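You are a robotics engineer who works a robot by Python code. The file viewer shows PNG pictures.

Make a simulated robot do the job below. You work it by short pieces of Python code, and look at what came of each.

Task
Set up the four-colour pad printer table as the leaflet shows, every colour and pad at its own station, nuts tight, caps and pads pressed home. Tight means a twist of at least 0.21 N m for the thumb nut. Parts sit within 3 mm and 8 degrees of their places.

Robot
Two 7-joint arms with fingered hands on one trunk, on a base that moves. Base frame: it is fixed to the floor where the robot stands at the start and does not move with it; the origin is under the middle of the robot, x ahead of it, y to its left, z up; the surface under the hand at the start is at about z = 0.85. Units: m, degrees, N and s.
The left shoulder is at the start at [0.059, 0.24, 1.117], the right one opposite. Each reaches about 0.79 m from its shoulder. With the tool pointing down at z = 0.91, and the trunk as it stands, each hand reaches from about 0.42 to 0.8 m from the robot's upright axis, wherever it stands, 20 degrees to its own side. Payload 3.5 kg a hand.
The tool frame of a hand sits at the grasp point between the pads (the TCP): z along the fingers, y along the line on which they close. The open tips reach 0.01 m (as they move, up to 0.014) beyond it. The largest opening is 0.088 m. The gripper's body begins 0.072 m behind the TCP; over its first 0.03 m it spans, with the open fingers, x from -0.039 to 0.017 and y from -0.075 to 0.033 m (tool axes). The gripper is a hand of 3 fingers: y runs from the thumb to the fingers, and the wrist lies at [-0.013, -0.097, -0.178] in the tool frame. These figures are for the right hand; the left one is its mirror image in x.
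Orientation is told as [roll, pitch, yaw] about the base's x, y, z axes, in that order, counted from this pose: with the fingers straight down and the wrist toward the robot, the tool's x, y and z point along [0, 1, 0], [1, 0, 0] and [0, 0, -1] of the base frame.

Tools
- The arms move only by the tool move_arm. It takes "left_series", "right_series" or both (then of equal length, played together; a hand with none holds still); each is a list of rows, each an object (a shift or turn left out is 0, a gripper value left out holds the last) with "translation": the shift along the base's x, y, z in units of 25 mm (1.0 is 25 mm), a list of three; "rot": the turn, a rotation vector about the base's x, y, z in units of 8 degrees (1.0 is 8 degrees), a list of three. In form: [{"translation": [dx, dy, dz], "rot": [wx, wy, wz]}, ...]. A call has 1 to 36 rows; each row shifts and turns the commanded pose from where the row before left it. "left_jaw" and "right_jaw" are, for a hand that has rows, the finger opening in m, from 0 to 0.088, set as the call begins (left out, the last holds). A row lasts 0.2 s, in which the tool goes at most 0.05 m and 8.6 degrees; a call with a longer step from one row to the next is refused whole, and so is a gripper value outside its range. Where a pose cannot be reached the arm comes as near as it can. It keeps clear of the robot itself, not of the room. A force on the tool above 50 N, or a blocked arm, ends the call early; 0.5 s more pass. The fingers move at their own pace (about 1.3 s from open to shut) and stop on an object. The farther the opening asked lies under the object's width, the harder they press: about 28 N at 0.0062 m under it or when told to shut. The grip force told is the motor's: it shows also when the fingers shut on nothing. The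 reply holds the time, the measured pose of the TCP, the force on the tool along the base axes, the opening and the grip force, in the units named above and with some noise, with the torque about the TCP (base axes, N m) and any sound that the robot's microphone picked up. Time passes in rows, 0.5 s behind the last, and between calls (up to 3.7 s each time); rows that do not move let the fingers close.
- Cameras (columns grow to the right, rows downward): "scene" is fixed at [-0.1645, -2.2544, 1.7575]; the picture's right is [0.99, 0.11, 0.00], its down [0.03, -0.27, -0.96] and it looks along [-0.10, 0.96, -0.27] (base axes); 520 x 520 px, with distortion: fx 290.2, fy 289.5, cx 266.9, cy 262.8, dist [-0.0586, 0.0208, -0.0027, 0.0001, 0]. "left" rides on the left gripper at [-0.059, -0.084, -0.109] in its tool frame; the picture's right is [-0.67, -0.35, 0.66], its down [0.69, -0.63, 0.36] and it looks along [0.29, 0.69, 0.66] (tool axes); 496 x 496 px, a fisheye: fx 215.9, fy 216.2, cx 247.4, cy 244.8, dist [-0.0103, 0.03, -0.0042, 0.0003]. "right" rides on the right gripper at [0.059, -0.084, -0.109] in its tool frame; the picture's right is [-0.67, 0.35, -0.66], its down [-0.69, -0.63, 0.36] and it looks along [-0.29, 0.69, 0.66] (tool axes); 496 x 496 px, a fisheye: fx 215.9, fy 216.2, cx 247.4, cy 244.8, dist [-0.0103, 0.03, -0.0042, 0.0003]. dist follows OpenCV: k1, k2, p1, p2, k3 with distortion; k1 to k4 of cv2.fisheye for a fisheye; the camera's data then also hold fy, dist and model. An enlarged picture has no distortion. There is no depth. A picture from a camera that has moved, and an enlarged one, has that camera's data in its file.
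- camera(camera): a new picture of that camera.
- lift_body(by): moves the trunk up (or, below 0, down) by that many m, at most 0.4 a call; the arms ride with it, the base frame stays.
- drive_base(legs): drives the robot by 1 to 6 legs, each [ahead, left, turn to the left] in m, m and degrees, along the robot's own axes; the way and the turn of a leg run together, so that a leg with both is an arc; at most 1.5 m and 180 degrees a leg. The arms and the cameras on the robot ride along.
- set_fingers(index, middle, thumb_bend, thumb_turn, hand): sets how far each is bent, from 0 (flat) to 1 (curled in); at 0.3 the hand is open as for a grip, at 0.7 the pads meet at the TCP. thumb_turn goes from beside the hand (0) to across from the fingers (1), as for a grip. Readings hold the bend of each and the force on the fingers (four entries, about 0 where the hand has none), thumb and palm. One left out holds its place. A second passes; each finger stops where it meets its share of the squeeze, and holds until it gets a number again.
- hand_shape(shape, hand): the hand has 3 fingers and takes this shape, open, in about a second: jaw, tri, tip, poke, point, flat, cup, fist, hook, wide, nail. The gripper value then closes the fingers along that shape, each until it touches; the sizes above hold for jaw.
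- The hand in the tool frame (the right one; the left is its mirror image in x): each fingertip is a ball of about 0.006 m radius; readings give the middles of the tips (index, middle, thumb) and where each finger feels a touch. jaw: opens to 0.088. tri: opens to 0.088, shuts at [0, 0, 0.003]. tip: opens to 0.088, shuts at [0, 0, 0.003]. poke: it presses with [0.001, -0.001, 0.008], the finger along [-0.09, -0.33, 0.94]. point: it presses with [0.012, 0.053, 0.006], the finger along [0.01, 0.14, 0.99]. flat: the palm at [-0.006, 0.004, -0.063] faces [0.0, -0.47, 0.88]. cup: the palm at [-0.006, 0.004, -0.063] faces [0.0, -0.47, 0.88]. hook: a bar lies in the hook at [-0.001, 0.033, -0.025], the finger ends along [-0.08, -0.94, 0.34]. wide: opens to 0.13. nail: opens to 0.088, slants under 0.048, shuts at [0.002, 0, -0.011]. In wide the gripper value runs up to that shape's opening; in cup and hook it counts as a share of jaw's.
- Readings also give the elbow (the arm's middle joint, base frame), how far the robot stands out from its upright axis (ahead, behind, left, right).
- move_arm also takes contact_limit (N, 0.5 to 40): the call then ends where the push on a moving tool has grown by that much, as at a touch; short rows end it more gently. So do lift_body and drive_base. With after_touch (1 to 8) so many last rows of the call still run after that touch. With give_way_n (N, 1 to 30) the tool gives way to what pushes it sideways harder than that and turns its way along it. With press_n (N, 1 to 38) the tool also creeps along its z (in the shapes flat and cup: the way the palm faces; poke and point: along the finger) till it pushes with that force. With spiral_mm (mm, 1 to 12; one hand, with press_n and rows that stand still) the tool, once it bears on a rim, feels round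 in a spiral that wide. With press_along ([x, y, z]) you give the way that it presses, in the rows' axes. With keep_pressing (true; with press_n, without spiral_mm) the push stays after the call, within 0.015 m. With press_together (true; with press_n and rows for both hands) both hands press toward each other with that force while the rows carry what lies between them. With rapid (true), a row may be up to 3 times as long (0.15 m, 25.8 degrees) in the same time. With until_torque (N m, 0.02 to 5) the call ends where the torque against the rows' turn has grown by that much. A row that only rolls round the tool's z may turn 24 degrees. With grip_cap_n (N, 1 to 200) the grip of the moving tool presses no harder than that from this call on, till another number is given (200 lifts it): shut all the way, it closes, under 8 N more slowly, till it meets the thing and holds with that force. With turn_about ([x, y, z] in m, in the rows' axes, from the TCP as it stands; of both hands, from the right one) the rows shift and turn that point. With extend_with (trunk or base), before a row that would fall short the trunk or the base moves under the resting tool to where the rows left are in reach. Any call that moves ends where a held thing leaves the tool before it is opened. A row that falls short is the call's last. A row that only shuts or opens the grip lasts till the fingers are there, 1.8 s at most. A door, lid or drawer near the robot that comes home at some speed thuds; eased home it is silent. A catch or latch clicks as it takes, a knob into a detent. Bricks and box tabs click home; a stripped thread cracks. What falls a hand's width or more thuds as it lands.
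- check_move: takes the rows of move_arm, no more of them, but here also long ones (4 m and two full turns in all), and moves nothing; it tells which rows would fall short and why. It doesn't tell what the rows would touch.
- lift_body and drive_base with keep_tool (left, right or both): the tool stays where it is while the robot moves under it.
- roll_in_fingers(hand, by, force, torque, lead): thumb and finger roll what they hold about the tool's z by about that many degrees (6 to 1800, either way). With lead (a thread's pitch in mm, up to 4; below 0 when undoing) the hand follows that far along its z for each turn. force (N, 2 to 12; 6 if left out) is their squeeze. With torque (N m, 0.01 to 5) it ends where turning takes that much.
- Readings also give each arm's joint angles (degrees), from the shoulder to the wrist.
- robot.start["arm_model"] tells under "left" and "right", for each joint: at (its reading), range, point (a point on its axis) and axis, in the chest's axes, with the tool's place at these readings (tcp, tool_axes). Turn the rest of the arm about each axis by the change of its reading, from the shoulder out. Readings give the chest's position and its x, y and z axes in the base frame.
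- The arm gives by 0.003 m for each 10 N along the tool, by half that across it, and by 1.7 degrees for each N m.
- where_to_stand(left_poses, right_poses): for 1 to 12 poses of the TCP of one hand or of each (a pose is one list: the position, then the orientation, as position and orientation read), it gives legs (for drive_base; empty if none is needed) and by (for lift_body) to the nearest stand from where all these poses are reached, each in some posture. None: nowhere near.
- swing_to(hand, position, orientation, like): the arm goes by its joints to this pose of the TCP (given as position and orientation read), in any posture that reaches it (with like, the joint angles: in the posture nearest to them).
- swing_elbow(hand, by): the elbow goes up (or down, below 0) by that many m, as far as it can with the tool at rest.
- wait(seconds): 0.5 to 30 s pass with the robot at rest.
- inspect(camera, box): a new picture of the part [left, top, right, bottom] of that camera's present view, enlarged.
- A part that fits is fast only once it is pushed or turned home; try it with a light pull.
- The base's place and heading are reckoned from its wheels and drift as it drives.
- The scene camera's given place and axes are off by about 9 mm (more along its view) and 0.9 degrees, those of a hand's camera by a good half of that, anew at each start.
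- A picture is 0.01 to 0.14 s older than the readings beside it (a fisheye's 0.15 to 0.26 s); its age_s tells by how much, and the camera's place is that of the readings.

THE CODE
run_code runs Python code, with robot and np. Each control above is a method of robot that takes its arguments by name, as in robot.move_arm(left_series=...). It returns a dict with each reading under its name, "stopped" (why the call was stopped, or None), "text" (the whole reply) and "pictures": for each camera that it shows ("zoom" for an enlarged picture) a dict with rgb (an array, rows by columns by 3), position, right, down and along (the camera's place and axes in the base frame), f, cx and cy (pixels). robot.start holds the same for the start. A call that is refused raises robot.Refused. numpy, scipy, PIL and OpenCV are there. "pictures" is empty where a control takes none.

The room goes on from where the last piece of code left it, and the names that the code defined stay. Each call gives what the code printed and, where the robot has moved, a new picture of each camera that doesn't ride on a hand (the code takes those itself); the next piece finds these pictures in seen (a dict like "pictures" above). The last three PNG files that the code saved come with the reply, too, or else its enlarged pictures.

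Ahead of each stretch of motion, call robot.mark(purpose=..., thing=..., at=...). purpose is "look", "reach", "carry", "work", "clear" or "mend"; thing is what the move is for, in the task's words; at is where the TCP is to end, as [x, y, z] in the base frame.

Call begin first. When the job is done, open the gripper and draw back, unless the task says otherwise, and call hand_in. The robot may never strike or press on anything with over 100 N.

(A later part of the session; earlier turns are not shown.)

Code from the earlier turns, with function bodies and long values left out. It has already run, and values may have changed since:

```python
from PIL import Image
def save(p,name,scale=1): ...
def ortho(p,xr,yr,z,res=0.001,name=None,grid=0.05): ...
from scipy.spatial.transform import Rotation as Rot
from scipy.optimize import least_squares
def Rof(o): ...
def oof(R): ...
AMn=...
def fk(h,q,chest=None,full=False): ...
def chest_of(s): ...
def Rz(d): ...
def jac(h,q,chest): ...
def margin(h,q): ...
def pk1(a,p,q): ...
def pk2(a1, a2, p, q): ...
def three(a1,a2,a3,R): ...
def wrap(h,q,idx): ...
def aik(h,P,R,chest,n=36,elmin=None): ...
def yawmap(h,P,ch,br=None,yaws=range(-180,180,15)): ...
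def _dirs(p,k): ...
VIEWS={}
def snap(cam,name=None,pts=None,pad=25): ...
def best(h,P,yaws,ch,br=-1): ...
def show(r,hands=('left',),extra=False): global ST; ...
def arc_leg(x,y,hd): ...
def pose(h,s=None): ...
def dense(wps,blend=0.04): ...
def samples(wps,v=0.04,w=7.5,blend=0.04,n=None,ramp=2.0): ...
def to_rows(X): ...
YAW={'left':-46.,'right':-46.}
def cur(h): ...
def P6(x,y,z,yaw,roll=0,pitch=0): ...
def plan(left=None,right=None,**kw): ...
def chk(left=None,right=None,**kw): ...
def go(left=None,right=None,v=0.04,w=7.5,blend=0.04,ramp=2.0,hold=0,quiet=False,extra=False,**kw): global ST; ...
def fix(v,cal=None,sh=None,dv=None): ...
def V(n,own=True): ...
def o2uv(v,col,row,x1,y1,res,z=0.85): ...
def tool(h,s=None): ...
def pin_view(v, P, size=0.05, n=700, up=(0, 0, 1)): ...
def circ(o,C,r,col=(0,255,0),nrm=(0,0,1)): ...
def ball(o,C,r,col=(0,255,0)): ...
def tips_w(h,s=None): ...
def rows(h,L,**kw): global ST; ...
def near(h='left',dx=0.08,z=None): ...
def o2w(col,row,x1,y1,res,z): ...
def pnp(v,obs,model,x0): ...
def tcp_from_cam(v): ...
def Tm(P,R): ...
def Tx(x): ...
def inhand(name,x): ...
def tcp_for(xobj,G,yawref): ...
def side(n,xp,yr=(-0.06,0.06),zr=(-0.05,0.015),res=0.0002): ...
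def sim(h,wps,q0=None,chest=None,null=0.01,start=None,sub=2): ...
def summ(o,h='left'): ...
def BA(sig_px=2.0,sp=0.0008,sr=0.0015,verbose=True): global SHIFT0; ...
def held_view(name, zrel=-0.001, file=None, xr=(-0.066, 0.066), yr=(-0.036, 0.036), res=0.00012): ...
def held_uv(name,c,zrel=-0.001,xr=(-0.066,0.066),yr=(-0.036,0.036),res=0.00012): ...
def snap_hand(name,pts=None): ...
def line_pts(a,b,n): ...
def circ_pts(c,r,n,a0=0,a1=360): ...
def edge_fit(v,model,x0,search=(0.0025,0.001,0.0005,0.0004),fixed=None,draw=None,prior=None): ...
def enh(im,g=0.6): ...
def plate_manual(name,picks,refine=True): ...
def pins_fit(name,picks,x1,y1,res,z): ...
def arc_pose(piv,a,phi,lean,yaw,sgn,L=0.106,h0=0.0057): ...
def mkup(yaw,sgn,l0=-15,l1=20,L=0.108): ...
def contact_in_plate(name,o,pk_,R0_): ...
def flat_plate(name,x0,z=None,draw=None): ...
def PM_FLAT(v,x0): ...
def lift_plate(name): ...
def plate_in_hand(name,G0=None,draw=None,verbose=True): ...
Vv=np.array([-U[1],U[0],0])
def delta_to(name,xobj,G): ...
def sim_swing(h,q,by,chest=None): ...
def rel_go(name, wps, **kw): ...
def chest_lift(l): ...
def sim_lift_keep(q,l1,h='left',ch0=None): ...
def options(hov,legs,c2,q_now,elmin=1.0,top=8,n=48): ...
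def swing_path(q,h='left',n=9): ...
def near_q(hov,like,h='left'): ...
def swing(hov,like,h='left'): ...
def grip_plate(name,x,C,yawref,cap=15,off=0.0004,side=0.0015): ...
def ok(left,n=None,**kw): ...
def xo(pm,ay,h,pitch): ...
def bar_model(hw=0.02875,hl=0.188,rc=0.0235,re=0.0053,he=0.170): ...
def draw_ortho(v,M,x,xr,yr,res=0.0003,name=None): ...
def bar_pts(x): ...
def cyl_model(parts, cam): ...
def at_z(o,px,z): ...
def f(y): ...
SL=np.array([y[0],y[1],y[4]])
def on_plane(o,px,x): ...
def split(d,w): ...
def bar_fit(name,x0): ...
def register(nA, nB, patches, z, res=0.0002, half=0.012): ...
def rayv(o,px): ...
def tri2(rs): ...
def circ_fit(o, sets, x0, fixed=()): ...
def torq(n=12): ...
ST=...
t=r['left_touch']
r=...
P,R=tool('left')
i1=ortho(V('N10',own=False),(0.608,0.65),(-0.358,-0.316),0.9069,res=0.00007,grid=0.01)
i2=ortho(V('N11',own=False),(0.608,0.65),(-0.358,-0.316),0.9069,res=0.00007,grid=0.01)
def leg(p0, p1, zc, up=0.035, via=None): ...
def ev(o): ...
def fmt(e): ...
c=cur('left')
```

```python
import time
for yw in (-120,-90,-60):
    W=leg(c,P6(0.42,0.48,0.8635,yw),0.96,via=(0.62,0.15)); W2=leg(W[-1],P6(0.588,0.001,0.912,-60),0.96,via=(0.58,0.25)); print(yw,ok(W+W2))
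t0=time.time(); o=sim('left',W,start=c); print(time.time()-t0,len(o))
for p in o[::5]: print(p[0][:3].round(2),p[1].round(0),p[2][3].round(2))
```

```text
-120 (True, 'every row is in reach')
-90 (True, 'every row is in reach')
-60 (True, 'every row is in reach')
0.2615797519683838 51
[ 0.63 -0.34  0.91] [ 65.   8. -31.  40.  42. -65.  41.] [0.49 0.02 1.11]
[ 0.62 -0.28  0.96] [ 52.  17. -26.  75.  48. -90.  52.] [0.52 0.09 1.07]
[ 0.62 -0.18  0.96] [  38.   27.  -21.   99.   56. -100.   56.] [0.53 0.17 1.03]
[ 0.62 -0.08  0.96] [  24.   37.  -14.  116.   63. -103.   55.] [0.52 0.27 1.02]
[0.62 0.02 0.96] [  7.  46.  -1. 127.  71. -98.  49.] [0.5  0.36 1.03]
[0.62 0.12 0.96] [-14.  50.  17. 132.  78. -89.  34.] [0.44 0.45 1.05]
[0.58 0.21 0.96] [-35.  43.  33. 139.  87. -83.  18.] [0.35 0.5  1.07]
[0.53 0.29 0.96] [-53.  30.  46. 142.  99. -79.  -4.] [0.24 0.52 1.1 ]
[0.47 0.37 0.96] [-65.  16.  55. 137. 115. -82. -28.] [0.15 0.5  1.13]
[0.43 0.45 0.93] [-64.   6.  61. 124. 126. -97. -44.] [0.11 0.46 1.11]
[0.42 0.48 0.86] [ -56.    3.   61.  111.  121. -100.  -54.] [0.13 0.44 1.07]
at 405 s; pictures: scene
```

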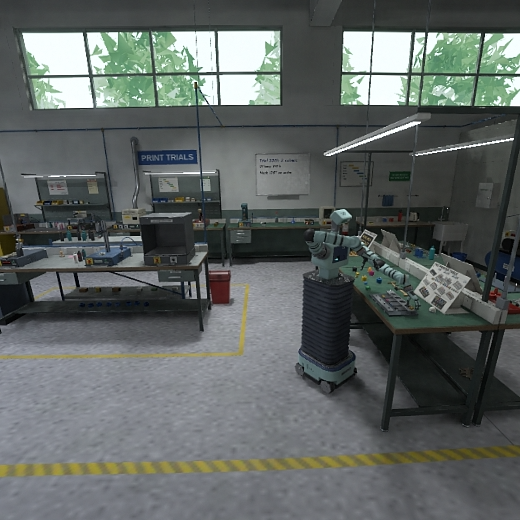

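```python
BC=np.array([0.6078,-0.168,0]); CUP=[BC+Vv*0.076*(1.5-i) for i in range(4)]
PEG=[np.array(p+(0,)) for p in[(0.459,-0.071),(0.468,-0.1463),(0.477,-0.222),(0.486,-0.2978)]]
TASKS=[('nut',(0.42,0.48,0.8635),(0.588,0.001,0.912)),
('cupY',(0.467,0.375,0.885),(*CUP[0][:2],0.912)),('cupM',(0.58,0.55,0.885),(*CUP[1][:2],0.912)),('cupB',(0.589,0.322,0.885),(*CUP[2][:2],0.912)),('cupK',(0.435,0.67,0.885),(*CUP[3][:2],0.912)),
('capY',(0.44,0.575,0.862),(*CUP[0][:2],0.93)),('capB',(0.462,0.294,0.862),(*CUP[2][:2],0.93)),('capK',(0.487,0.49,0.862),(*CUP[3][:2],0.93)),
('padO',(0.575,0.635,0.862),(*PEG[3][:2],0.892)),('padG',(0.447,0.14,0.862),(*PEG[2][:2],0.892)),('padR',(0.80,0.41,0.862),(*PEG[1][:2],0.892))]
def chest_at(b,l):
    lx=np.interp(l,[-0.078,0,0.125],[0.061,0.028,-0.009]); pt=np.interp(l,[-0.078,0,0.125],[16.1,10,3.0])
    return (Rz(b[2])@np.array([lx,0,0])+np.array([b[0],b[1],1.121+l]),Rz(b[2])@Rot.from_euler('y',pt,degrees=True).as_matrix())
def simq(wps,q0,chest,start,v=0.04,w=8,null=0.02):
    q=np.array(q0,float); rg=AMn['left']['rng']; mid=rg.mean(1); hw=(rg[:,1]-rg[:,0])/2
    X=samples([start]+list(wps),v=v,w=w,ramp=0.5); out=[]
    for x in X[1:]:
        for k in range(2):
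            p,RT,J,pts=jac('left',q,chest); e=np.r_[x[:3]-p,Rot.from_matrix(Rof(x[3:])@RT.T).as_rotvec()]; free=np.ones(7); g=-((q-mid)/hw)**9*null
            for _ in range(3):
                Jw=J*free; Ji=Jw.T@np.linalg.inv(Jw@Jw.T+1e-5*np.eye(6)); dq=np.degrees(Ji@e+(np.eye(7)-Ji@Jw)@(g*free))
                bad=((q+dq>rg[:,1])|(q+dq<rg[:,0]))&(free>0)
                if not bad.any(): break
                free[bad]=0
            q=np.clip(q+np.clip(dq,-15,15),rg[:,0],rg[:,1])
        p,RT,J,pts=jac('left',q,chest); out.append((x,q.copy(),pts,np.linalg.norm(x[:3]-p)))
    return out
def arc_via(p0,p1,chest,rmin=0.36):
    S=fk('left',np.zeros(7),chest,True)[2][1][:2]; a=np.array(p0[:2])-S; b=np.array(p1[:2])-S; m=(a+b)/2; r=np.linalg.norm(m)
    want=min(rmin,(np.linalg.norm(a)+np.linalg.norm(b))/2)
    return S+m/r*want if r<want-0.01 else None
def cost(e): return e['travel']+max(0,15-e['m'])*25+e['err']*3e4+max(0,0.985-e['ez'])*8000+max(0,e['dq']-16)*20
def run_stand(b,l,tasks=TASKS,verbose=True):
    ch=chest_at(b,l); q=np.array(ST['left_joint angles'],float); P,RT=fk('left',q,ch)[:2]; st=np.r_[P,oof(RT)]; st[3:5]=0; tot=0
    for nm,pk,pl in tasks:
        for tgt,yws in((pk,(-160,-130,-100,-70,-40)),(pl,(-110,-85,-60))):
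            best=None
            for yw in yws:
                p1=P6(*tgt,yw); e=ev(simq(leg(st,p1,0.96,via=arc_via(st,p1,ch)),q,ch,st)); cs=cost(e)
                if best is None or cs<best[0]: best=(cs,e,p1)
            tot+=best[0]; q=best[1]['q']; st=best[2]
            if verbose: print(nm,int(st[5]),fmt(best[1]))
    print('STAND',b,l,'total',int(tot))
t0=time.time(); run_stand((0.1167,0.1081,-46.1),0.113); print(time.time()-t0)
run_stand((0.07,0.08,-32),0.113)
```

```text
nut -130 m   2 err 0.003 ez 1.028 dq 19 trav  736 q [ -55.   25.   48.  106.  137. -135.  -79.] E [0.21 0.51 1.1 ]
nut -110 m   3 err 0.000 ez 1.038 dq  7 trav  411 q [ 13.  49. -10. 110. 101. -89. -13.] E [0.52 0.35 1.04]
cupY -160 m  14 err 0.000 ez 1.054 dq  9 trav  343 q [ -49.   45.   31.  120.  137. -130.  -77.] E [0.32 0.54 1.12]
cupY -110 m  14 err 0.000 ez 1.051 dq  9 trav  380 q [ 24.  48. -20. 102.  98. -83. -11.] E [0.55 0.3  1.05]
cupM -100 m  12 err 0.000 ez 1.066 dq  9 trav  423 q [ -44.   49.   49.   66.  144. -121.  -77.] E [0.35 0.53 1.12]
cupM -110 m  13 err 0.000 ez 1.056 dq 10 trav  457 q [ 37.  41. -27.  89.  95. -82. -12.] E [0.56 0.23 1.06]
cupB -70 m  16 err 0.000 ez 1.069 dq 12 trav  336 q [-47.  42.  35. 117. 106. -69. -32.] E [0.31 0.53 1.1 ]
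cupB -110 m  16 err 0.000 ez 1.078 dq 12 trav  403 q [ 49.  33. -34.  70.  95. -78. -17.] E [0.56 0.15 1.08]
cupK -40 m   0 err 0.000 ez 1.089 dq 12 trav  626 q [ -56.   23.   72.   68.  132. -101.  -61.] E [0.2  0.51 1.11]
cupK -85 m   3 err 0.000 ez 1.031 dq 14 trav  650 q [ 54.  17. -24.  58.  65. -74.   5.] E [0.52 0.08 1.07]
capY -100 m   2 err 0.000 ez 1.036 dq 13 trav  643 q [ -52.   27.   59.   80.  140. -131.  -78.] E [0.23 0.52 1.1 ]
capY -110 m   3 err 0.000 ez 1.040 dq  8 trav  449 q [ 24.  45. -15. 104.  99. -92.  -8.] E [0.54 0.29 1.04]
capB -160 m  12 err 0.000 ez 1.055 dq  9 trav  321 q [ -38.   47.   18.  124.  127. -121.  -69.] E [0.35 0.51 1.09]
capB -110 m  12 err 0.000 ez 1.072 dq 10 trav  413 q [ 49.  31. -27.  72.  93. -85. -14.] E [0.56 0.15 1.07]
capK -160 m   6 err 0.000 ez 1.074 dq 10 trav  530 q [ -49.   43.   38.   98.  138. -141.  -94.] E [0.31 0.53 1.11]
capK -110 m   6 err 0.000 ez 1.093 dq 14 trav  599 q [ 64.  21. -33.  43.  95. -76. -27.] E [0.54 0.06 1.12]
padO -70 m   7 err 0.000 ez 1.091 dq 16 trav  666 q [ -41.   51.   52.   40.  140. -110.  -80.] E [0.36 0.53 1.12]
padO -110 m   8 err 0.000 ez 1.064 dq 14 trav  681 q [ 54.  15. -40.  66.  78. -72.  -4.] E [0.51 0.07 1.06]
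padG -160 m  11 err 0.000 ez 1.063 dq 10 trav  348 q [ -7.  61. -17. 126. 115. -94. -53.] E [0.49 0.44 1.08]
padG -110 m  10 err 0.000 ez 1.035 dq  8 trav  306 q [ 43.  26. -40.  89.  77. -77.   5.] E [0.53 0.15 1.03]
padR -40 m  21 err 0.000 ez 1.046 dq  8 trav  447 q [-20.  57.  29.  67. 105. -63. -29.] E [0.45 0.48 1.09]
padR -110 m  18 err 0.000 ez 1.033 dq  8 trav  410 q [ 34.  37. -41. 107.  77. -76.  11.] E [0.54 0.22 1.03]
STAND (0.1167, 0.1081, -46.1) 0.113 total 14113
7.579689979553223
nut -100 m  15 err 0.002 ez 1.026 dq 18 trav  652 q [ -41.   40.   41.   97.  133. -116.  -66.] E [0.17 0.53 1.08]
nut -110 m  19 err 0.000 ez 1.052 dq  9 trav  356 q [ 34.  42. -22.  89. 106. -93. -24.] E [0.47 0.32 1.05]
cupY -100 m  26 err 0.000 ez 1.065 dq 10 trav  288 q [-37.  50.  30. 109. 127. -99. -55.] E [0.22 0.54 1.09]
cupY -110 m  25 err 0.000 ez 1.064 dq 10 trav  328 q [ 43.  37. -29.  80. 104. -89. -25.] E [0.48 0.27 1.06]
cupM -40 m  25 err 0.000 ez 1.077 dq 10 trav  362 q [-33.  53.  40.  78. 117. -75. -40.] E [0.24 0.54 1.1 ]
cupM -110 m  25 err 0.000 ez 1.086 dq 11 trav  425 q [ 54.  28. -35.  63. 102. -84. -29.] E [0.49 0.2  1.09]
cupB -130 m  17 err 0.000 ez 1.097 dq  8 trav  303 q [   2.   68.   -5.   81.  141. -111.  -71.] E [0.4  0.49 1.12]
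cupB -110 m  17 err 0.000 ez 1.100 dq 15 trav  375 q [ 69.  13. -35.  31. 102. -79. -42.] E [0.47 0.1  1.13]
cupK -160 m   6 err 0.001 ez 1.096 dq 17 trav  651 q [ -28.   64.   32.   51.  133. -151. -124.] E [0.29 0.54 1.13]
cupK -60 m   6 err 0.000 ez 1.105 dq 19 trav  807 q [ 73.   5. -48.  29.  65. -54.  21.] E [0.44 0.05 1.14]
capY -160 m   9 err 0.006 ez 1.101 dq 22 trav  775 q [ -37.   67.   20.   76.  137. -129. -117.] E [0.28 0.55 1.16]
capY -110 m   7 err 0.000 ez 1.102 dq 13 trav  507 q [ 48.  45. -40.  82. 110. -80. -25.] E [0.5  0.28 1.1 ]
capB -160 m  18 err 0.000 ez 1.115 dq  9 trav  295 q [ -6.  77. -19. 108. 134. -98. -86.] E [0.38 0.51 1.16]
capB -110 m  18 err 0.000 ez 1.116 dq 15 trav  396 q [ 70.  17. -43.  36. 108. -78. -39.] E [0.48 0.11 1.14]
capK -100 m  12 err 0.001 ez 1.116 dq 17 trav  594 q [-42.  65.  22.  83. 144. -91. -84.] E [0.26 0.56 1.16]
capK -60 m  11 err 0.001 ez 1.113 dq 21 trav  786 q [ 74.   8. -50.  34.  67. -57.  25.] E [0.45 0.06 1.15]
padO -40 m  20 err 0.002 ez 1.113 dq 18 trav  757 q [-14.  92. -62.  47.  12.  66.  42.] E [0.37 0.53 1.22]
padO -85 m   2 err 0.326 ez 1.249 dq 28 trav  743 q [-64. 143.  63. 121. 101. -26.  23.] E [0.47 0.34 1.37]
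padG -130 m   2 err 0.309 ez 1.350 dq 14 trav  241 q [-64. 131.  30. 128. 156. -28. -93.] E [0.46 0.41 1.35]
padG -85 m   2 err 0.286 ez 1.352 dq 14 trav  239 q [-64. 137.  61. 127.  96. -26.  23.] E [0.47 0.37 1.37]
padR -40 m   2 err 0.268 ez 1.316 dq 17 trav  219 q [-64. 106.  32. 101. 110. -18.  -3.] E [0.38 0.51 1.32]
padR -85 m   2 err 0.205 ez 1.316 dq 25 trav  229 q [-64. 142.  54. 127.  79. -19.  36.] E [0.47 0.35 1.37]
STAND (0.07, 0.08, -32) 0.113 total 56049
at 405 s; pictures: none, as the robot has not moved
```

```python
c=cur('left'); yw=-125
W=[P6(c[0],c[1],0.93,-56),P6(0.632,-0.28,0.96,-60),P6(0.66,0.05,0.965,-85),P6(0.62,0.33,0.965,-105),P6(0.47,0.47,0.95,-122),P6(0.42,0.48,0.925,yw),P6(0.42,0.48,0.90,yw)]
o=sim('left',W+[P6(0.42,0.48,0.8635,yw)]); print(fmt(ev(o))); k=ok(W+[P6(0.42,0.48,0.8635,yw)]); print(k)
if k[0]:
    robot.mark(purpose='reach',thing='thumb nut',at=[0.42,0.48,0.863])
    r=go(W,v=0.042,blend=0.06,quiet=True); show(r)
    if not r['stopped']:
        r=robot.hand_shape(shape='tip',hand='left'); show(r,extra=True)
        P,R=tool('left')
        v=snap('left','N12',[[0.42,0.48,0.86],[0.462,0.294,0.86],[0.467,0.375,0.88],[0.487,0.49,0.86],[0.589,0.322,0.88]],pad=22); save(v,'b.png',0.33)
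        ortho(V('N12',own=False),(0.385,0.455),(0.445,0.515),0.8643,res=0.0001,grid=0.01,name='a.png')
```

```text
m   4 err 0.000 ez 1.041 dq  9 trav  726 q [ -54.   23.   50.  105.  138. -136.  -76.] E [0.21 0.5  1.09]
(True, 'every row is in reach')
t=411.1 stopped=None
 left pos [0.4206, 0.4802, 0.9012] ori [-0.1, 0.1, -124.8] F [0.8, 0.1, -0.1] T [0.0, 0.02, -0.02] w 0.0458 grip 0.1 elbow [0.2, 0.52, 1.12] q [-61, 26, 52, 110, 144, -133, -74]
 base [0.1166, 0.1081, -46.1] chest [0.1099, 0.1128, 1.2301]
 left joints allow a turn about the tool's z of: [120.0, -90.0]
t=412.0 stopped=None
 left pos [0.4205, 0.4802, 0.9013] ori [-0.1, 0.1, -124.8] F [0.5, 0.5, 0.3] T [0.01, 0.04, -0.01] w 0.0831 grip 0.0 elbow [0.2, 0.52, 1.12] q [-61, 26, 52, 110, 144, -133, -74]
   tips [[-0.001, 0.0489, 0.003], [0.0078, -0.0027, -0.0355], [-0.0002, -0.0507, 0.0005]] ff [0.0, 0.1, 0.0, 0.1, 0.0, 0.0]
 base [0.1167, 0.1081, -46.1] chest [0.1098, 0.1128, 1.2301]
at 412 s; pictures: scene, b.png, a.png
```

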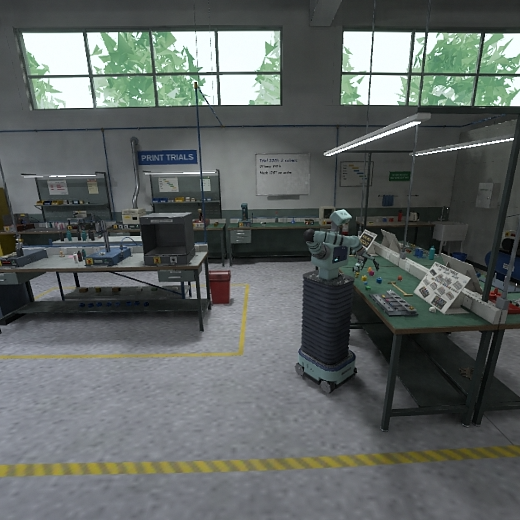

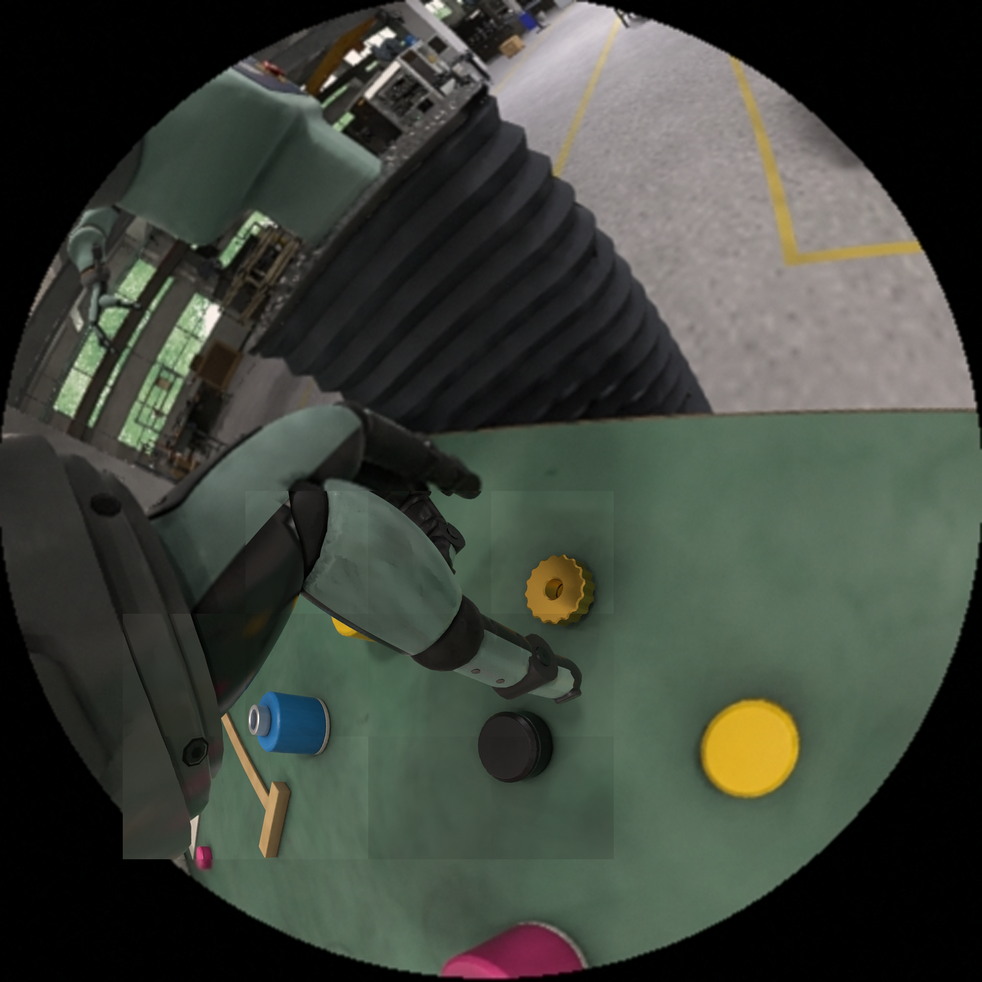

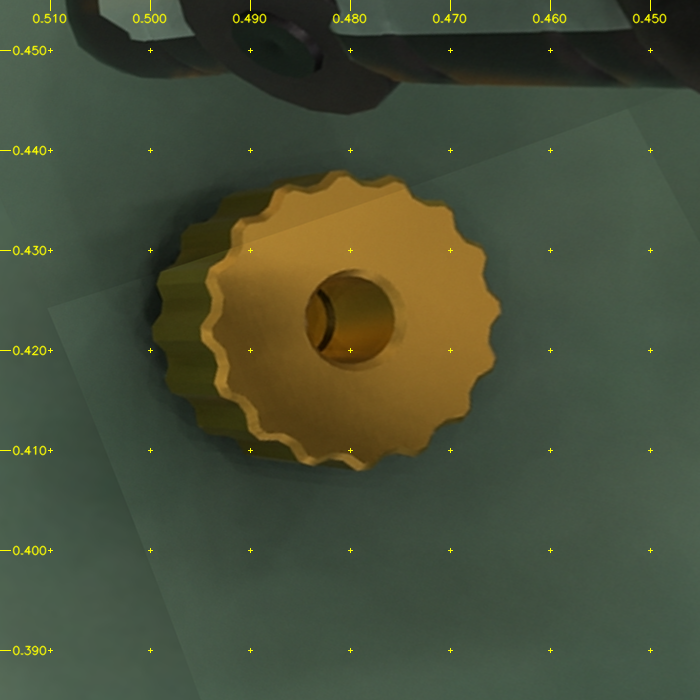

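```python
N2=np.array([0.4230,0.4795,0.8643]); R=Rof(np.array([0,0,-125.]))
g=N2-R@[-0.0002,-0.001,0]
rel_go('N12',[P6(g[0],g[1],0.878,-125),P6(g[0],g[1],0.863,-125)],v=0.012,blend=0.008,left_jaw=0.046,quiet=True)
r=rows('left',[[0,0,0]]*5,left_jaw=0.0,grip_cap_n=9)
if r['left_finger_force']<7: r=rows('left',[[0,0,0]]*3)
if r['left_finger_force']>=7 and r['left_width']>0.018:
    robot.mark(purpose='carry',thing='thumb nut',at=[0.588,0.001,0.912])
    W=[P6(g[0],g[1],0.895,-125),P6(0.47,0.47,0.945,-122),P6(0.61,0.33,0.955,-103),P6(0.615,0.10,0.95,-72),P6(0.589,0.003,0.942,-62),P6(0.5885,0.001,0.932,-62)]
    print(fmt(ev(sim('left',W)))); o=ok(W,v=0.03); print(o)
    if o[0]:
        go(W,v=0.03,blend=0.05,hold=2,extra=True)
        P,R=tool('left')
        v=snap('left','N13',[P,SL,SL-[0,0,0.017]],pad=25)
        o1=pin_view(V('N13',own=False),P-[0,0,0.015],0.08,900); Image.fromarray(enh(o1['rgb'],0.85)).save('a.png')
```

```text
t=415.7 stopped=None
 left pos [0.4203, 0.4767, 0.8624] ori [-0.2, 0.1, -125.2] F [-0.7, -0.4, 0.3] T [-0.01, -0.01, 0.0] w 0.0244 grip 9.6 elbow [0.21, 0.51, 1.09] q [-54, 23, 50, 106, 137, -135, -76]
   tips [[0.0001, 0.0171, 0.0031], [0.0069, -0.0028, -0.0473], [-0.0003, -0.0208, 0.0022]] ff [7.8, 0.0, 0.0, 0.0, 7.8, 0.0]
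 base [0.1167, 0.1081, -46.1] chest [0.1117, 0.1126, 1.2323]
 left_mean force: [-0.12, 0.02, -0.01]
 left_touch: [[0.0, 0.0141, 0.0032], None, [0.0003, -0.0157, 0.0015]]
 right_mean force: [-0.03, -0.11, -0.12]
 left joints allow a turn about the tool's z of: [110.0, -80.0]
m   6 err 0.000 ez 1.005 dq  6 trav  474 q [  7.  41.  -7. 127.  66. -96.  45.] E [0.48 0.35 1.  ]
(True, 'every row is in reach')
t=420.8 stopped=None
 left pos [0.5897, 0.0008, 0.9317] ori [0.0, 0.1, -62.1] F [-0.3, 0.3, -0.9] T [-0.01, 0.0, 0.02] w 0.0233 grip 9.4 elbow [0.48, 0.35, 1.0] q [6, 40, -6, 128, 66, -97, 44]
   tips [[0.0001, 0.0171, 0.0031], [0.0075, -0.0017, -0.0489], [-0.0015, -0.0198, 0.0035]] ff [8.2, 0.0, 0.0, 0.0, 8.2, 0.1]
 base [0.1167, 0.1082, -46.1] chest [0.1113, 0.1111, 1.2333]
 left_mean force: [0.13, 0.3, -0.55]
 left_touch: [[0.0, 0.0141, 0.0024], None, [-0.0012, -0.0159, 0.0032]]
 right_mean force: [0.05, 0.51, 0.58]
 left joints allow a turn about the tool's z of: [280.0, -90.0]
at 421 s; pictures: scene, a.png
```

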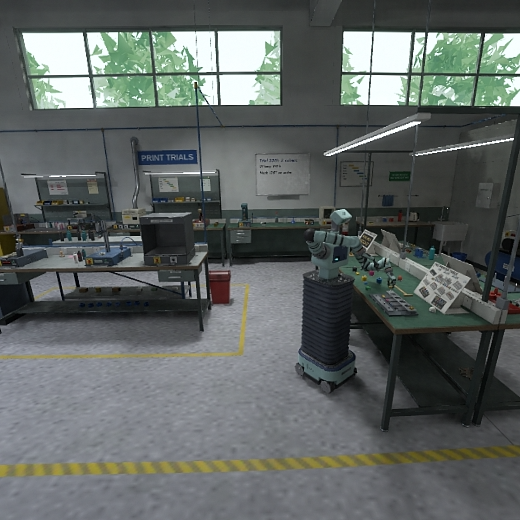

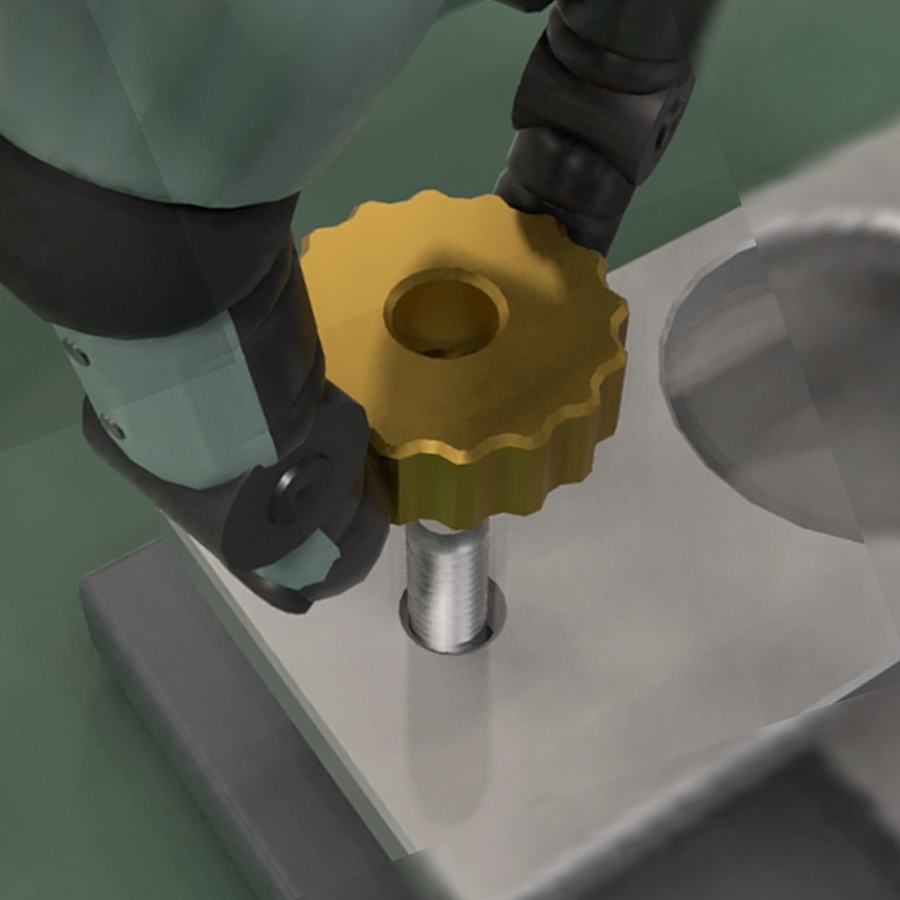

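```python
xn,e=circ_fit(o1,[(0,0,[(446,313)]),(0.00505,0,[(384,314),(509,312),(446,267),(446,359)]),(0.0151,-0.0006,[(430,189),(368,201),(307,236),(497,195),(602,259),(627,301),(628,356),(602,410),(544,449),(466,464),(398,460)])],[*P,0,0]); print(xn.round(4),e)
Pc,Rc=tcp_from_cam(VIEWS['N13']); print('in hand',(Rc.T@(xn[:3]-Pc)).round(4),Pc.round(4))
S=at_z(o1,(448,616),0.893); print(S.round(4), 'stud dia',82*np.linalg.norm(S-o1['position'])/o1['f'])
nb=xn[:3]-Rot.from_euler('xy',xn[3:],degrees=True).as_matrix()[:,2]*0.007; d=S-nb; print(d.round(4))
if np.hypot(*d[:2])<0.005:
    L=[[d[0]*0.6,d[1]*0.6,-0.002],[d[0]*0.4,d[1]*0.4,-0.0025]]+[[0,0,-0.002]]*5+[[0,0,-0.0012]]*6+[[0,0,0]]*2
    r=rows('left',L,contact_limit=2.5)
    P,R=tool('left'); snap('left','N14',[P],pad=25)
    o2=pin_view(V('N14',own=False),P-[0,0,0.012],0.07,900); Image.fromarray(enh(o2['rgb'],0.85)).save('a.png'); print(tcp_from_cam(VIEWS['N14'])[0])
```

```text
[ 0.59    0.0008  0.9341  1.5261 -1.9669] [ 0.13  0.06  0.13 -0.01  0.18 -0.18  0.03 -0.09 -0.22  0.07 -0.17  0.01 -0.05  0.22  0.15 -0.11  0.07]
in hand [-0.0005  0.0001 -0.0031] [0.5903 0.0011 0.931 ]
[0.5881 0.0018 0.893 ] stud dia 0.008101075129911423
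[-0.0021  0.0008 -0.0341]
t=424.2 stopped=stopped in row 15 (left hand): the force on the tool changed by as much as was asked; the commanded pose now lies on the row's line, as far along as the tool got
 left pos [0.5876, 0.0, 0.909] ori [0.0, 0.0, -62.1] F [1.2, -0.1, -1.0] T [-0.05, -0.02, -0.02] w 0.0237 grip 9.2 elbow [0.47, 0.35, 0.99] q [4, 38, -8, 126, 61, -93, 41]
   tips [[0.0004, 0.0187, 0.0032], [0.0075, -0.0017, -0.0489], [0.0008, -0.0195, 0.0022]] ff [8.7, 0.0, 0.0, 0.1, 7.1, 0.1]
 base [0.1167, 0.1081, -46.1] chest [0.1125, 0.1102, 1.2339]
 left_mean force: [1.75, -0.84, -1.15]
 left_touch: [[-0.0006, 0.0138, 0.003], None, [0.0011, -0.0156, 0.0008]]
 right_mean force: [0.38, -0.13, -0.99]
 left joints allow a turn about the tool's z of: [280.0, -90.0]
 stopped in row 15 (left hand): the force on the tool changed by as much as was asked; the commanded pose now lies on the row's line, as far along as the tool got
[ 0.587562   -0.00009047  0.90862398]
at 424 s; pictures: scene, a.png
```

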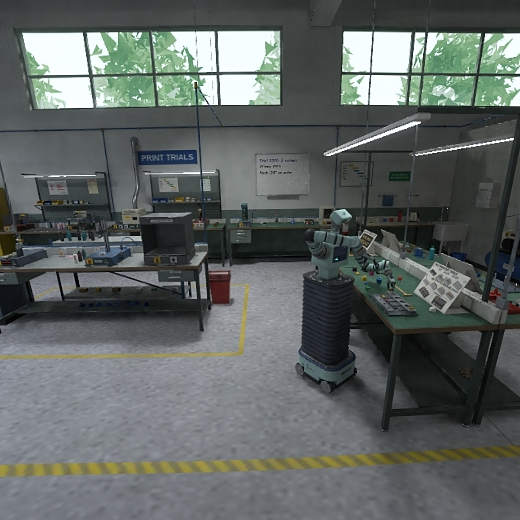

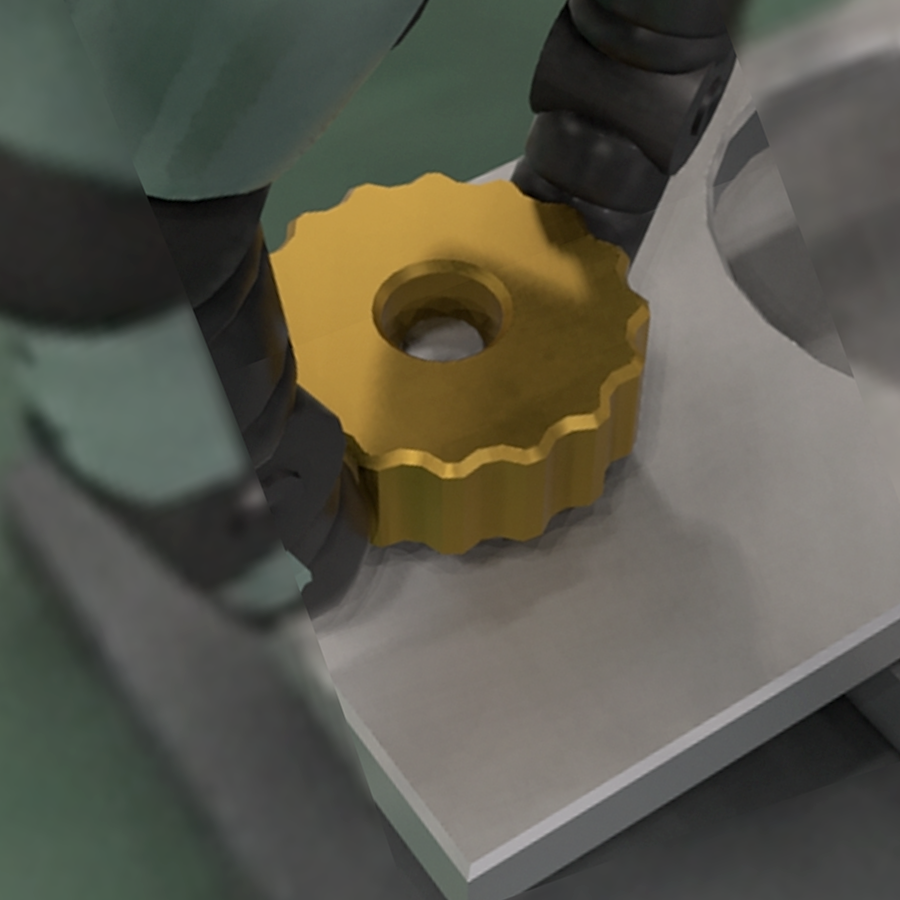

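```python
robot.mark(purpose='work',thing='thumb nut',at=[0.588,0.0,0.905])
r=robot.roll_in_fingers(hand='left',by=120,force=6,torque=0.3,lead=1.25); show(r,extra=True)
P,R=tool('left'); snap('left','N15',[P],pad=30)
ortho(V('N15',own=False),(0.567,0.609),(-0.02,0.022),0.9112,res=0.00007,grid=0.01,name='b.png')
o2=pin_view(V('N15',own=False),P-[0,0,0.008],0.07,900); Image.fromarray(enh(o2['rgb'],0.85)).save('a.png'); print(tcp_from_cam(VIEWS['N15'])[0])
```

```text
t=435.1 stopped=None
 left pos [0.5874, 0.0003, 0.9093] ori [0.0, 0.1, -62.1] F [1.2, -0.4, 0.2] T [-0.01, -0.02, -0.01] w 0.0334 grip 0.1 elbow [0.47, 0.35, 0.99] q [4, 38, -8, 126, 61, -93, 41]
   tips [[-0.0017, 0.0227, 0.0037], [0.0073, -0.0018, -0.0421], [0.0004, -0.0232, 0.0018]] ff [0.0, 0.0, 0.0, 0.0, 0.0, 0.1]
 base [0.1167, 0.1082, -46.1] chest [0.112, 0.1105, 1.2339]
 fingers rolled: 117.0
 strokes: 5
[0.58732859 0.00019641 0.90885857]
at 435 s; pictures: scene, b.png, a.png
```

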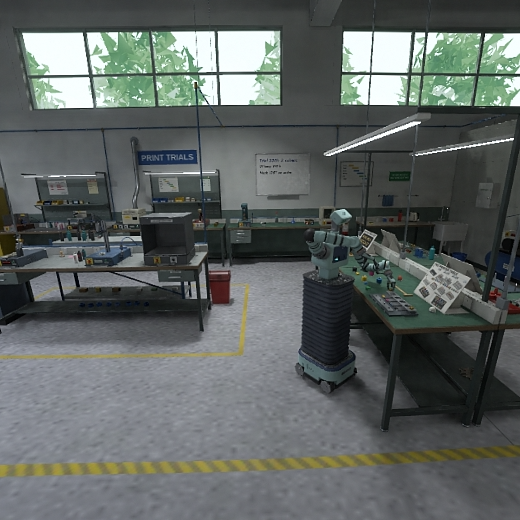

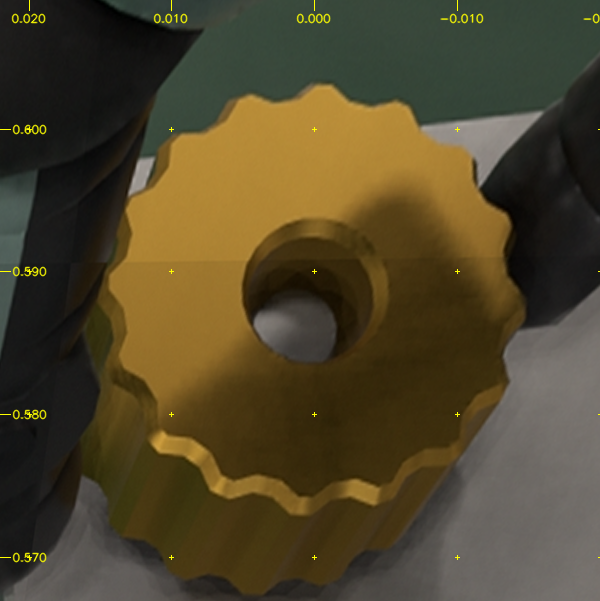

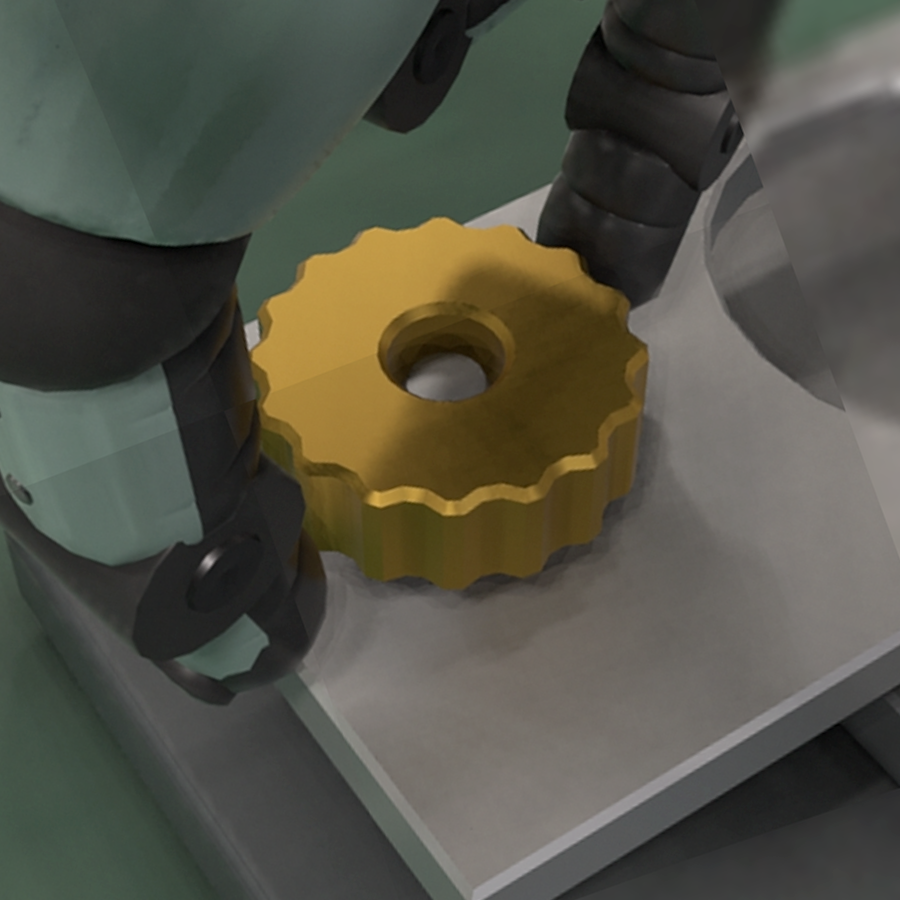

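```python
r=rows('left',[[0.0013,-0.0011,0.0008]],quiet=True)
r=robot.roll_in_fingers(hand='left',by=1800,force=6,torque=0.3,lead=1.25); show(r,extra=True)
P,R=tool('left'); snap('left','N16',[P],pad=30)
o2=pin_view(V('N16',own=False),P-[0,0,0.008],0.07,900); Image.fromarray(enh(o2['rgb'],0.85)).save('a.png'); print(tcp_from_cam(VIEWS['N16'])[0])
```

```text
t=497.9 stopped=None
 left pos [0.5874, 0.0001, 0.9058] ori [0.0, 0.1, -62.1] F [-0.7, -0.5, -0.9] T [0.03, -0.01, 0.0] w 0.0296 grip 0.0 elbow [0.47, 0.35, 1.0] q [4, 38, -8, 125, 61, -92, 41]
   tips [[-0.0094, 0.0199, 0.0043], [0.007, -0.0019, -0.0428], [0.0076, -0.0214, 0.0022]] ff [0.0, 0.0, 0.0, 0.0, 0.0, 0.0]
 base [0.1167, 0.1081, -46.1] chest [0.1125, 0.1114, 1.2336]
 left_mean force: [0.53, -0.16, 0.19]
 right_mean force: [0.07, -0.07, 0.05]
 fingers rolled: 1051.0
 strokes: 30
[0.58974317 0.0002911  0.90726264]
at 498 s; pictures: scene, a.png
```

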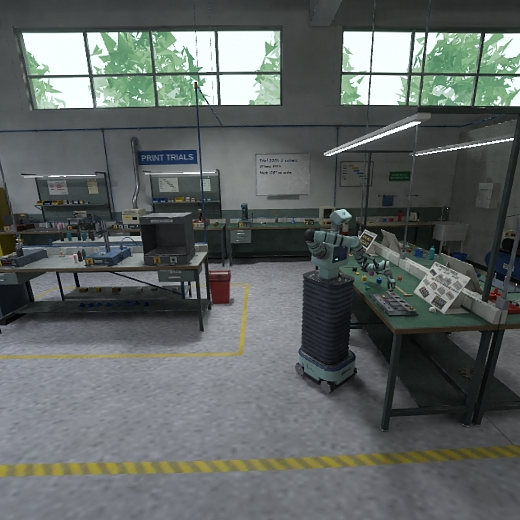

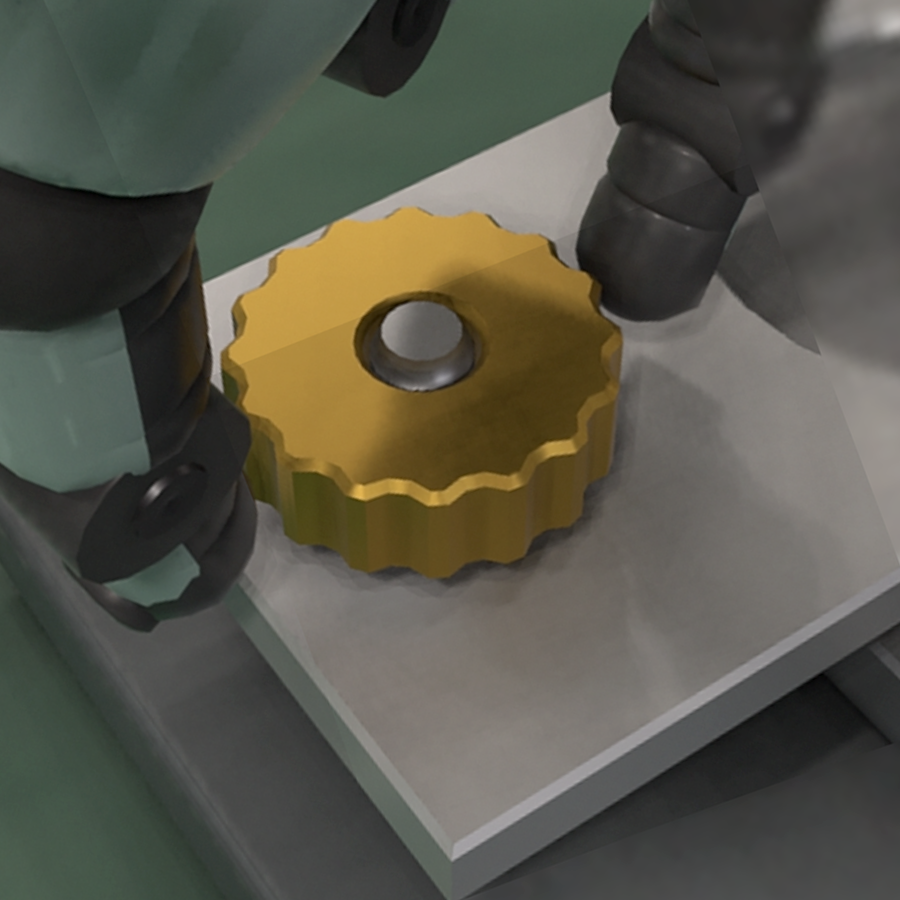

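```python
r=robot.roll_in_fingers(hand='left',by=360,force=6,torque=0.3,lead=1.25); show(r,extra=True); print(r['text'][-500:])
P,R=tool('left'); snap('left','N17',[P],pad=30)
i1=ortho(V('N16',own=False),(0.567,0.609),(-0.02,0.022),0.9069,res=0.00007,grid=0.01); i2=ortho(V('N17',own=False),(0.567,0.609),(-0.02,0.022),0.9069,res=0.00007,grid=0.01); Image.fromarray(np.hstack([i1,i2])).save('b.png'); print(tcp_from_cam(VIEWS['N17'])[0])
```

```text
t=525.3 stopped=None
 left pos [0.5908, 0.0077, 0.9108] ori [0.0, 0.0, 98.3] F [-1.4, -4.9, 0.9] T [-0.07, -0.01, 0.02] w 0.0366 grip 0.1 elbow [0.61, 0.19, 1.15] q [59, 51, -67, 93, 149, -154, -96]
   tips [[0.0, 0.0242, 0.0026], [0.0084, -0.0042, -0.0405], [-0.0001, -0.0274, 0.0024]] ff [0.1, 0.0, 0.0, 0.1, 4.4, 0.1]
 base [0.1167, 0.1081, -46.1] chest [0.1121, 0.1094, 1.2343]
 left_mean force: [3.43, -0.18, 0.93]
 left_touch: [None, None, [0.001, -0.0226, 0.0027]]
 right_mean force: [0.0, -0.11, 0.0]
 fingers rolled: 360.0
 strokes: 8
_fingertips: [[0.0052, 0.0495, 0.0017], [-0.01, 0.0506, 0.0037], [-0.0004, -0.0496, 0.0016]]
right_joint angles: [128.6, 83.7, -114.7, 115.2, -90.6, 48.0, -172.3]
right_elbow: [-0.0971, -0.3421, 1.4134]
trunk travel left (down, up): [-0.309, 0.146]
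robot x, y, heading: [0.1167, 0.1081, -46.1]
stands out: [0.539, 0.244, 0.48, 0.539]
chest position: [0.1121, 0.1094, 1.2343]
chest axes: [[0.6932, -0.7182, -0.0604], [0.7195, 0.6945, 0.0008], [0.0414, -0.044, 0.9982]]
fingers rolled: 360.0
strokes: 8
[0.59159591 0.00854726 0.91110265]
at 525 s; pictures: scene, b.png
```

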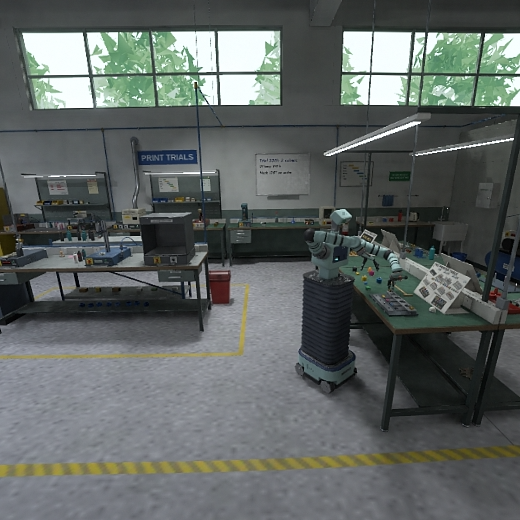

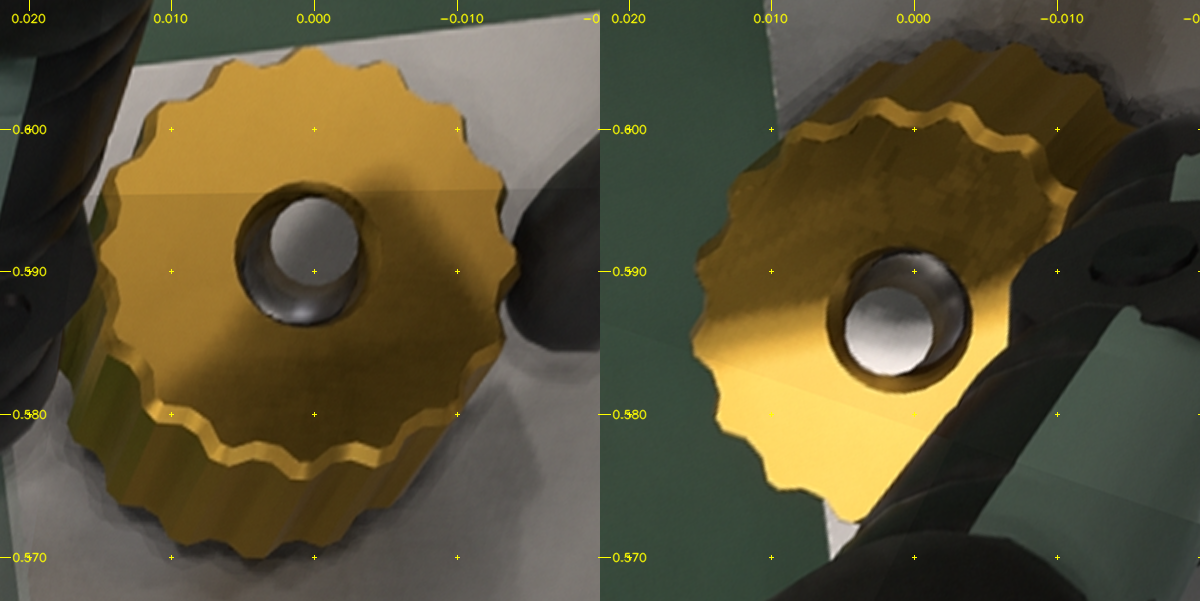

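```python
YAW['left']=-262; c=cur('left'); print(c)
for yw in (-130,-100,-75):
    W=[P6(0.589,0.003,0.918,-255),P6(0.5885,0.0005,0.924,-220),P6(0.5885,0.0005,0.924,yw)]
    print(yw,fmt(ev(sim('left',W))),ok(W))
yw=-100
W=[P6(0.589,0.003,0.918,-255),P6(0.5885,0.0005,0.924,-220),P6(0.5885,0.0005,0.924,yw)]
if ok(W)[0]:
    robot.mark(purpose='mend',thing='thumb nut',at=[0.5885,0.0005,0.904])
    r=rows('left',[[0,0,0]],left_jaw=0.056,quiet=True)
    r=go(W,v=0.02,w=8,blend=0.005,quiet=True)
    r=robot.hand_shape(shape='jaw',hand='left'); show(r,extra=True)
    P,R=tool('left'); v=snap('left','N18',[P,SL],pad=30); save(v,'b.png',0.33)
    ortho(V('N18',own=False),(0.567,0.609),(-0.02,0.022),0.9069,res=0.00007,grid=0.01,name='a.png'); print(tcp_from_cam(VIEWS['N18'])[0])
```

```text
[   0.5908    0.0077    0.9108    0.        0.     -261.7   ]
-130 m  11 err 0.000 ez 1.151 dq  4 trav  266 q [ 37.  74. -49. 104. 126. -64. -44.] E [0.6  0.34 1.17] (True, 'every row is in reach')
-100 m  11 err 0.000 ez 1.151 dq  6 trav  381 q [ 34.  81. -52. 116.  96. -42.  -5.] E [0.59 0.36 1.19] (True, 'every row is in reach')
-75 m  11 err 0.000 ez 1.151 dq  9 trav  495 q [ 29.  80. -48. 124.  63. -49.  46.] E [0.58 0.37 1.18] (True, 'every row is in reach')
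t=532.5 stopped=None
 left pos [0.5891, 0.0025, 0.9227] ori [-0.1, -0.3, -100.0] F [-0.3, -0.7, 0.2] T [-0.01, 0.01, -0.01] w 0.0776 grip 0.0 elbow [0.59, 0.37, 1.2] q [36, 82, -55, 117, 96, -40, -6]
   tips [[-0.0048, 0.0487, 0.0016], [0.0091, 0.0433, 0.0038], [-0.0002, -0.05, 0.0015]] ff [0.1, 0.1, 0.0, 0.0, 0.1, 0.0]
 base [0.1167, 0.1081, -46.1] chest [0.1128, 0.1115, 1.2352]
[0.59051507 0.0036233  0.92227773]
at 533 s; pictures: scene, b.png, a.png
```

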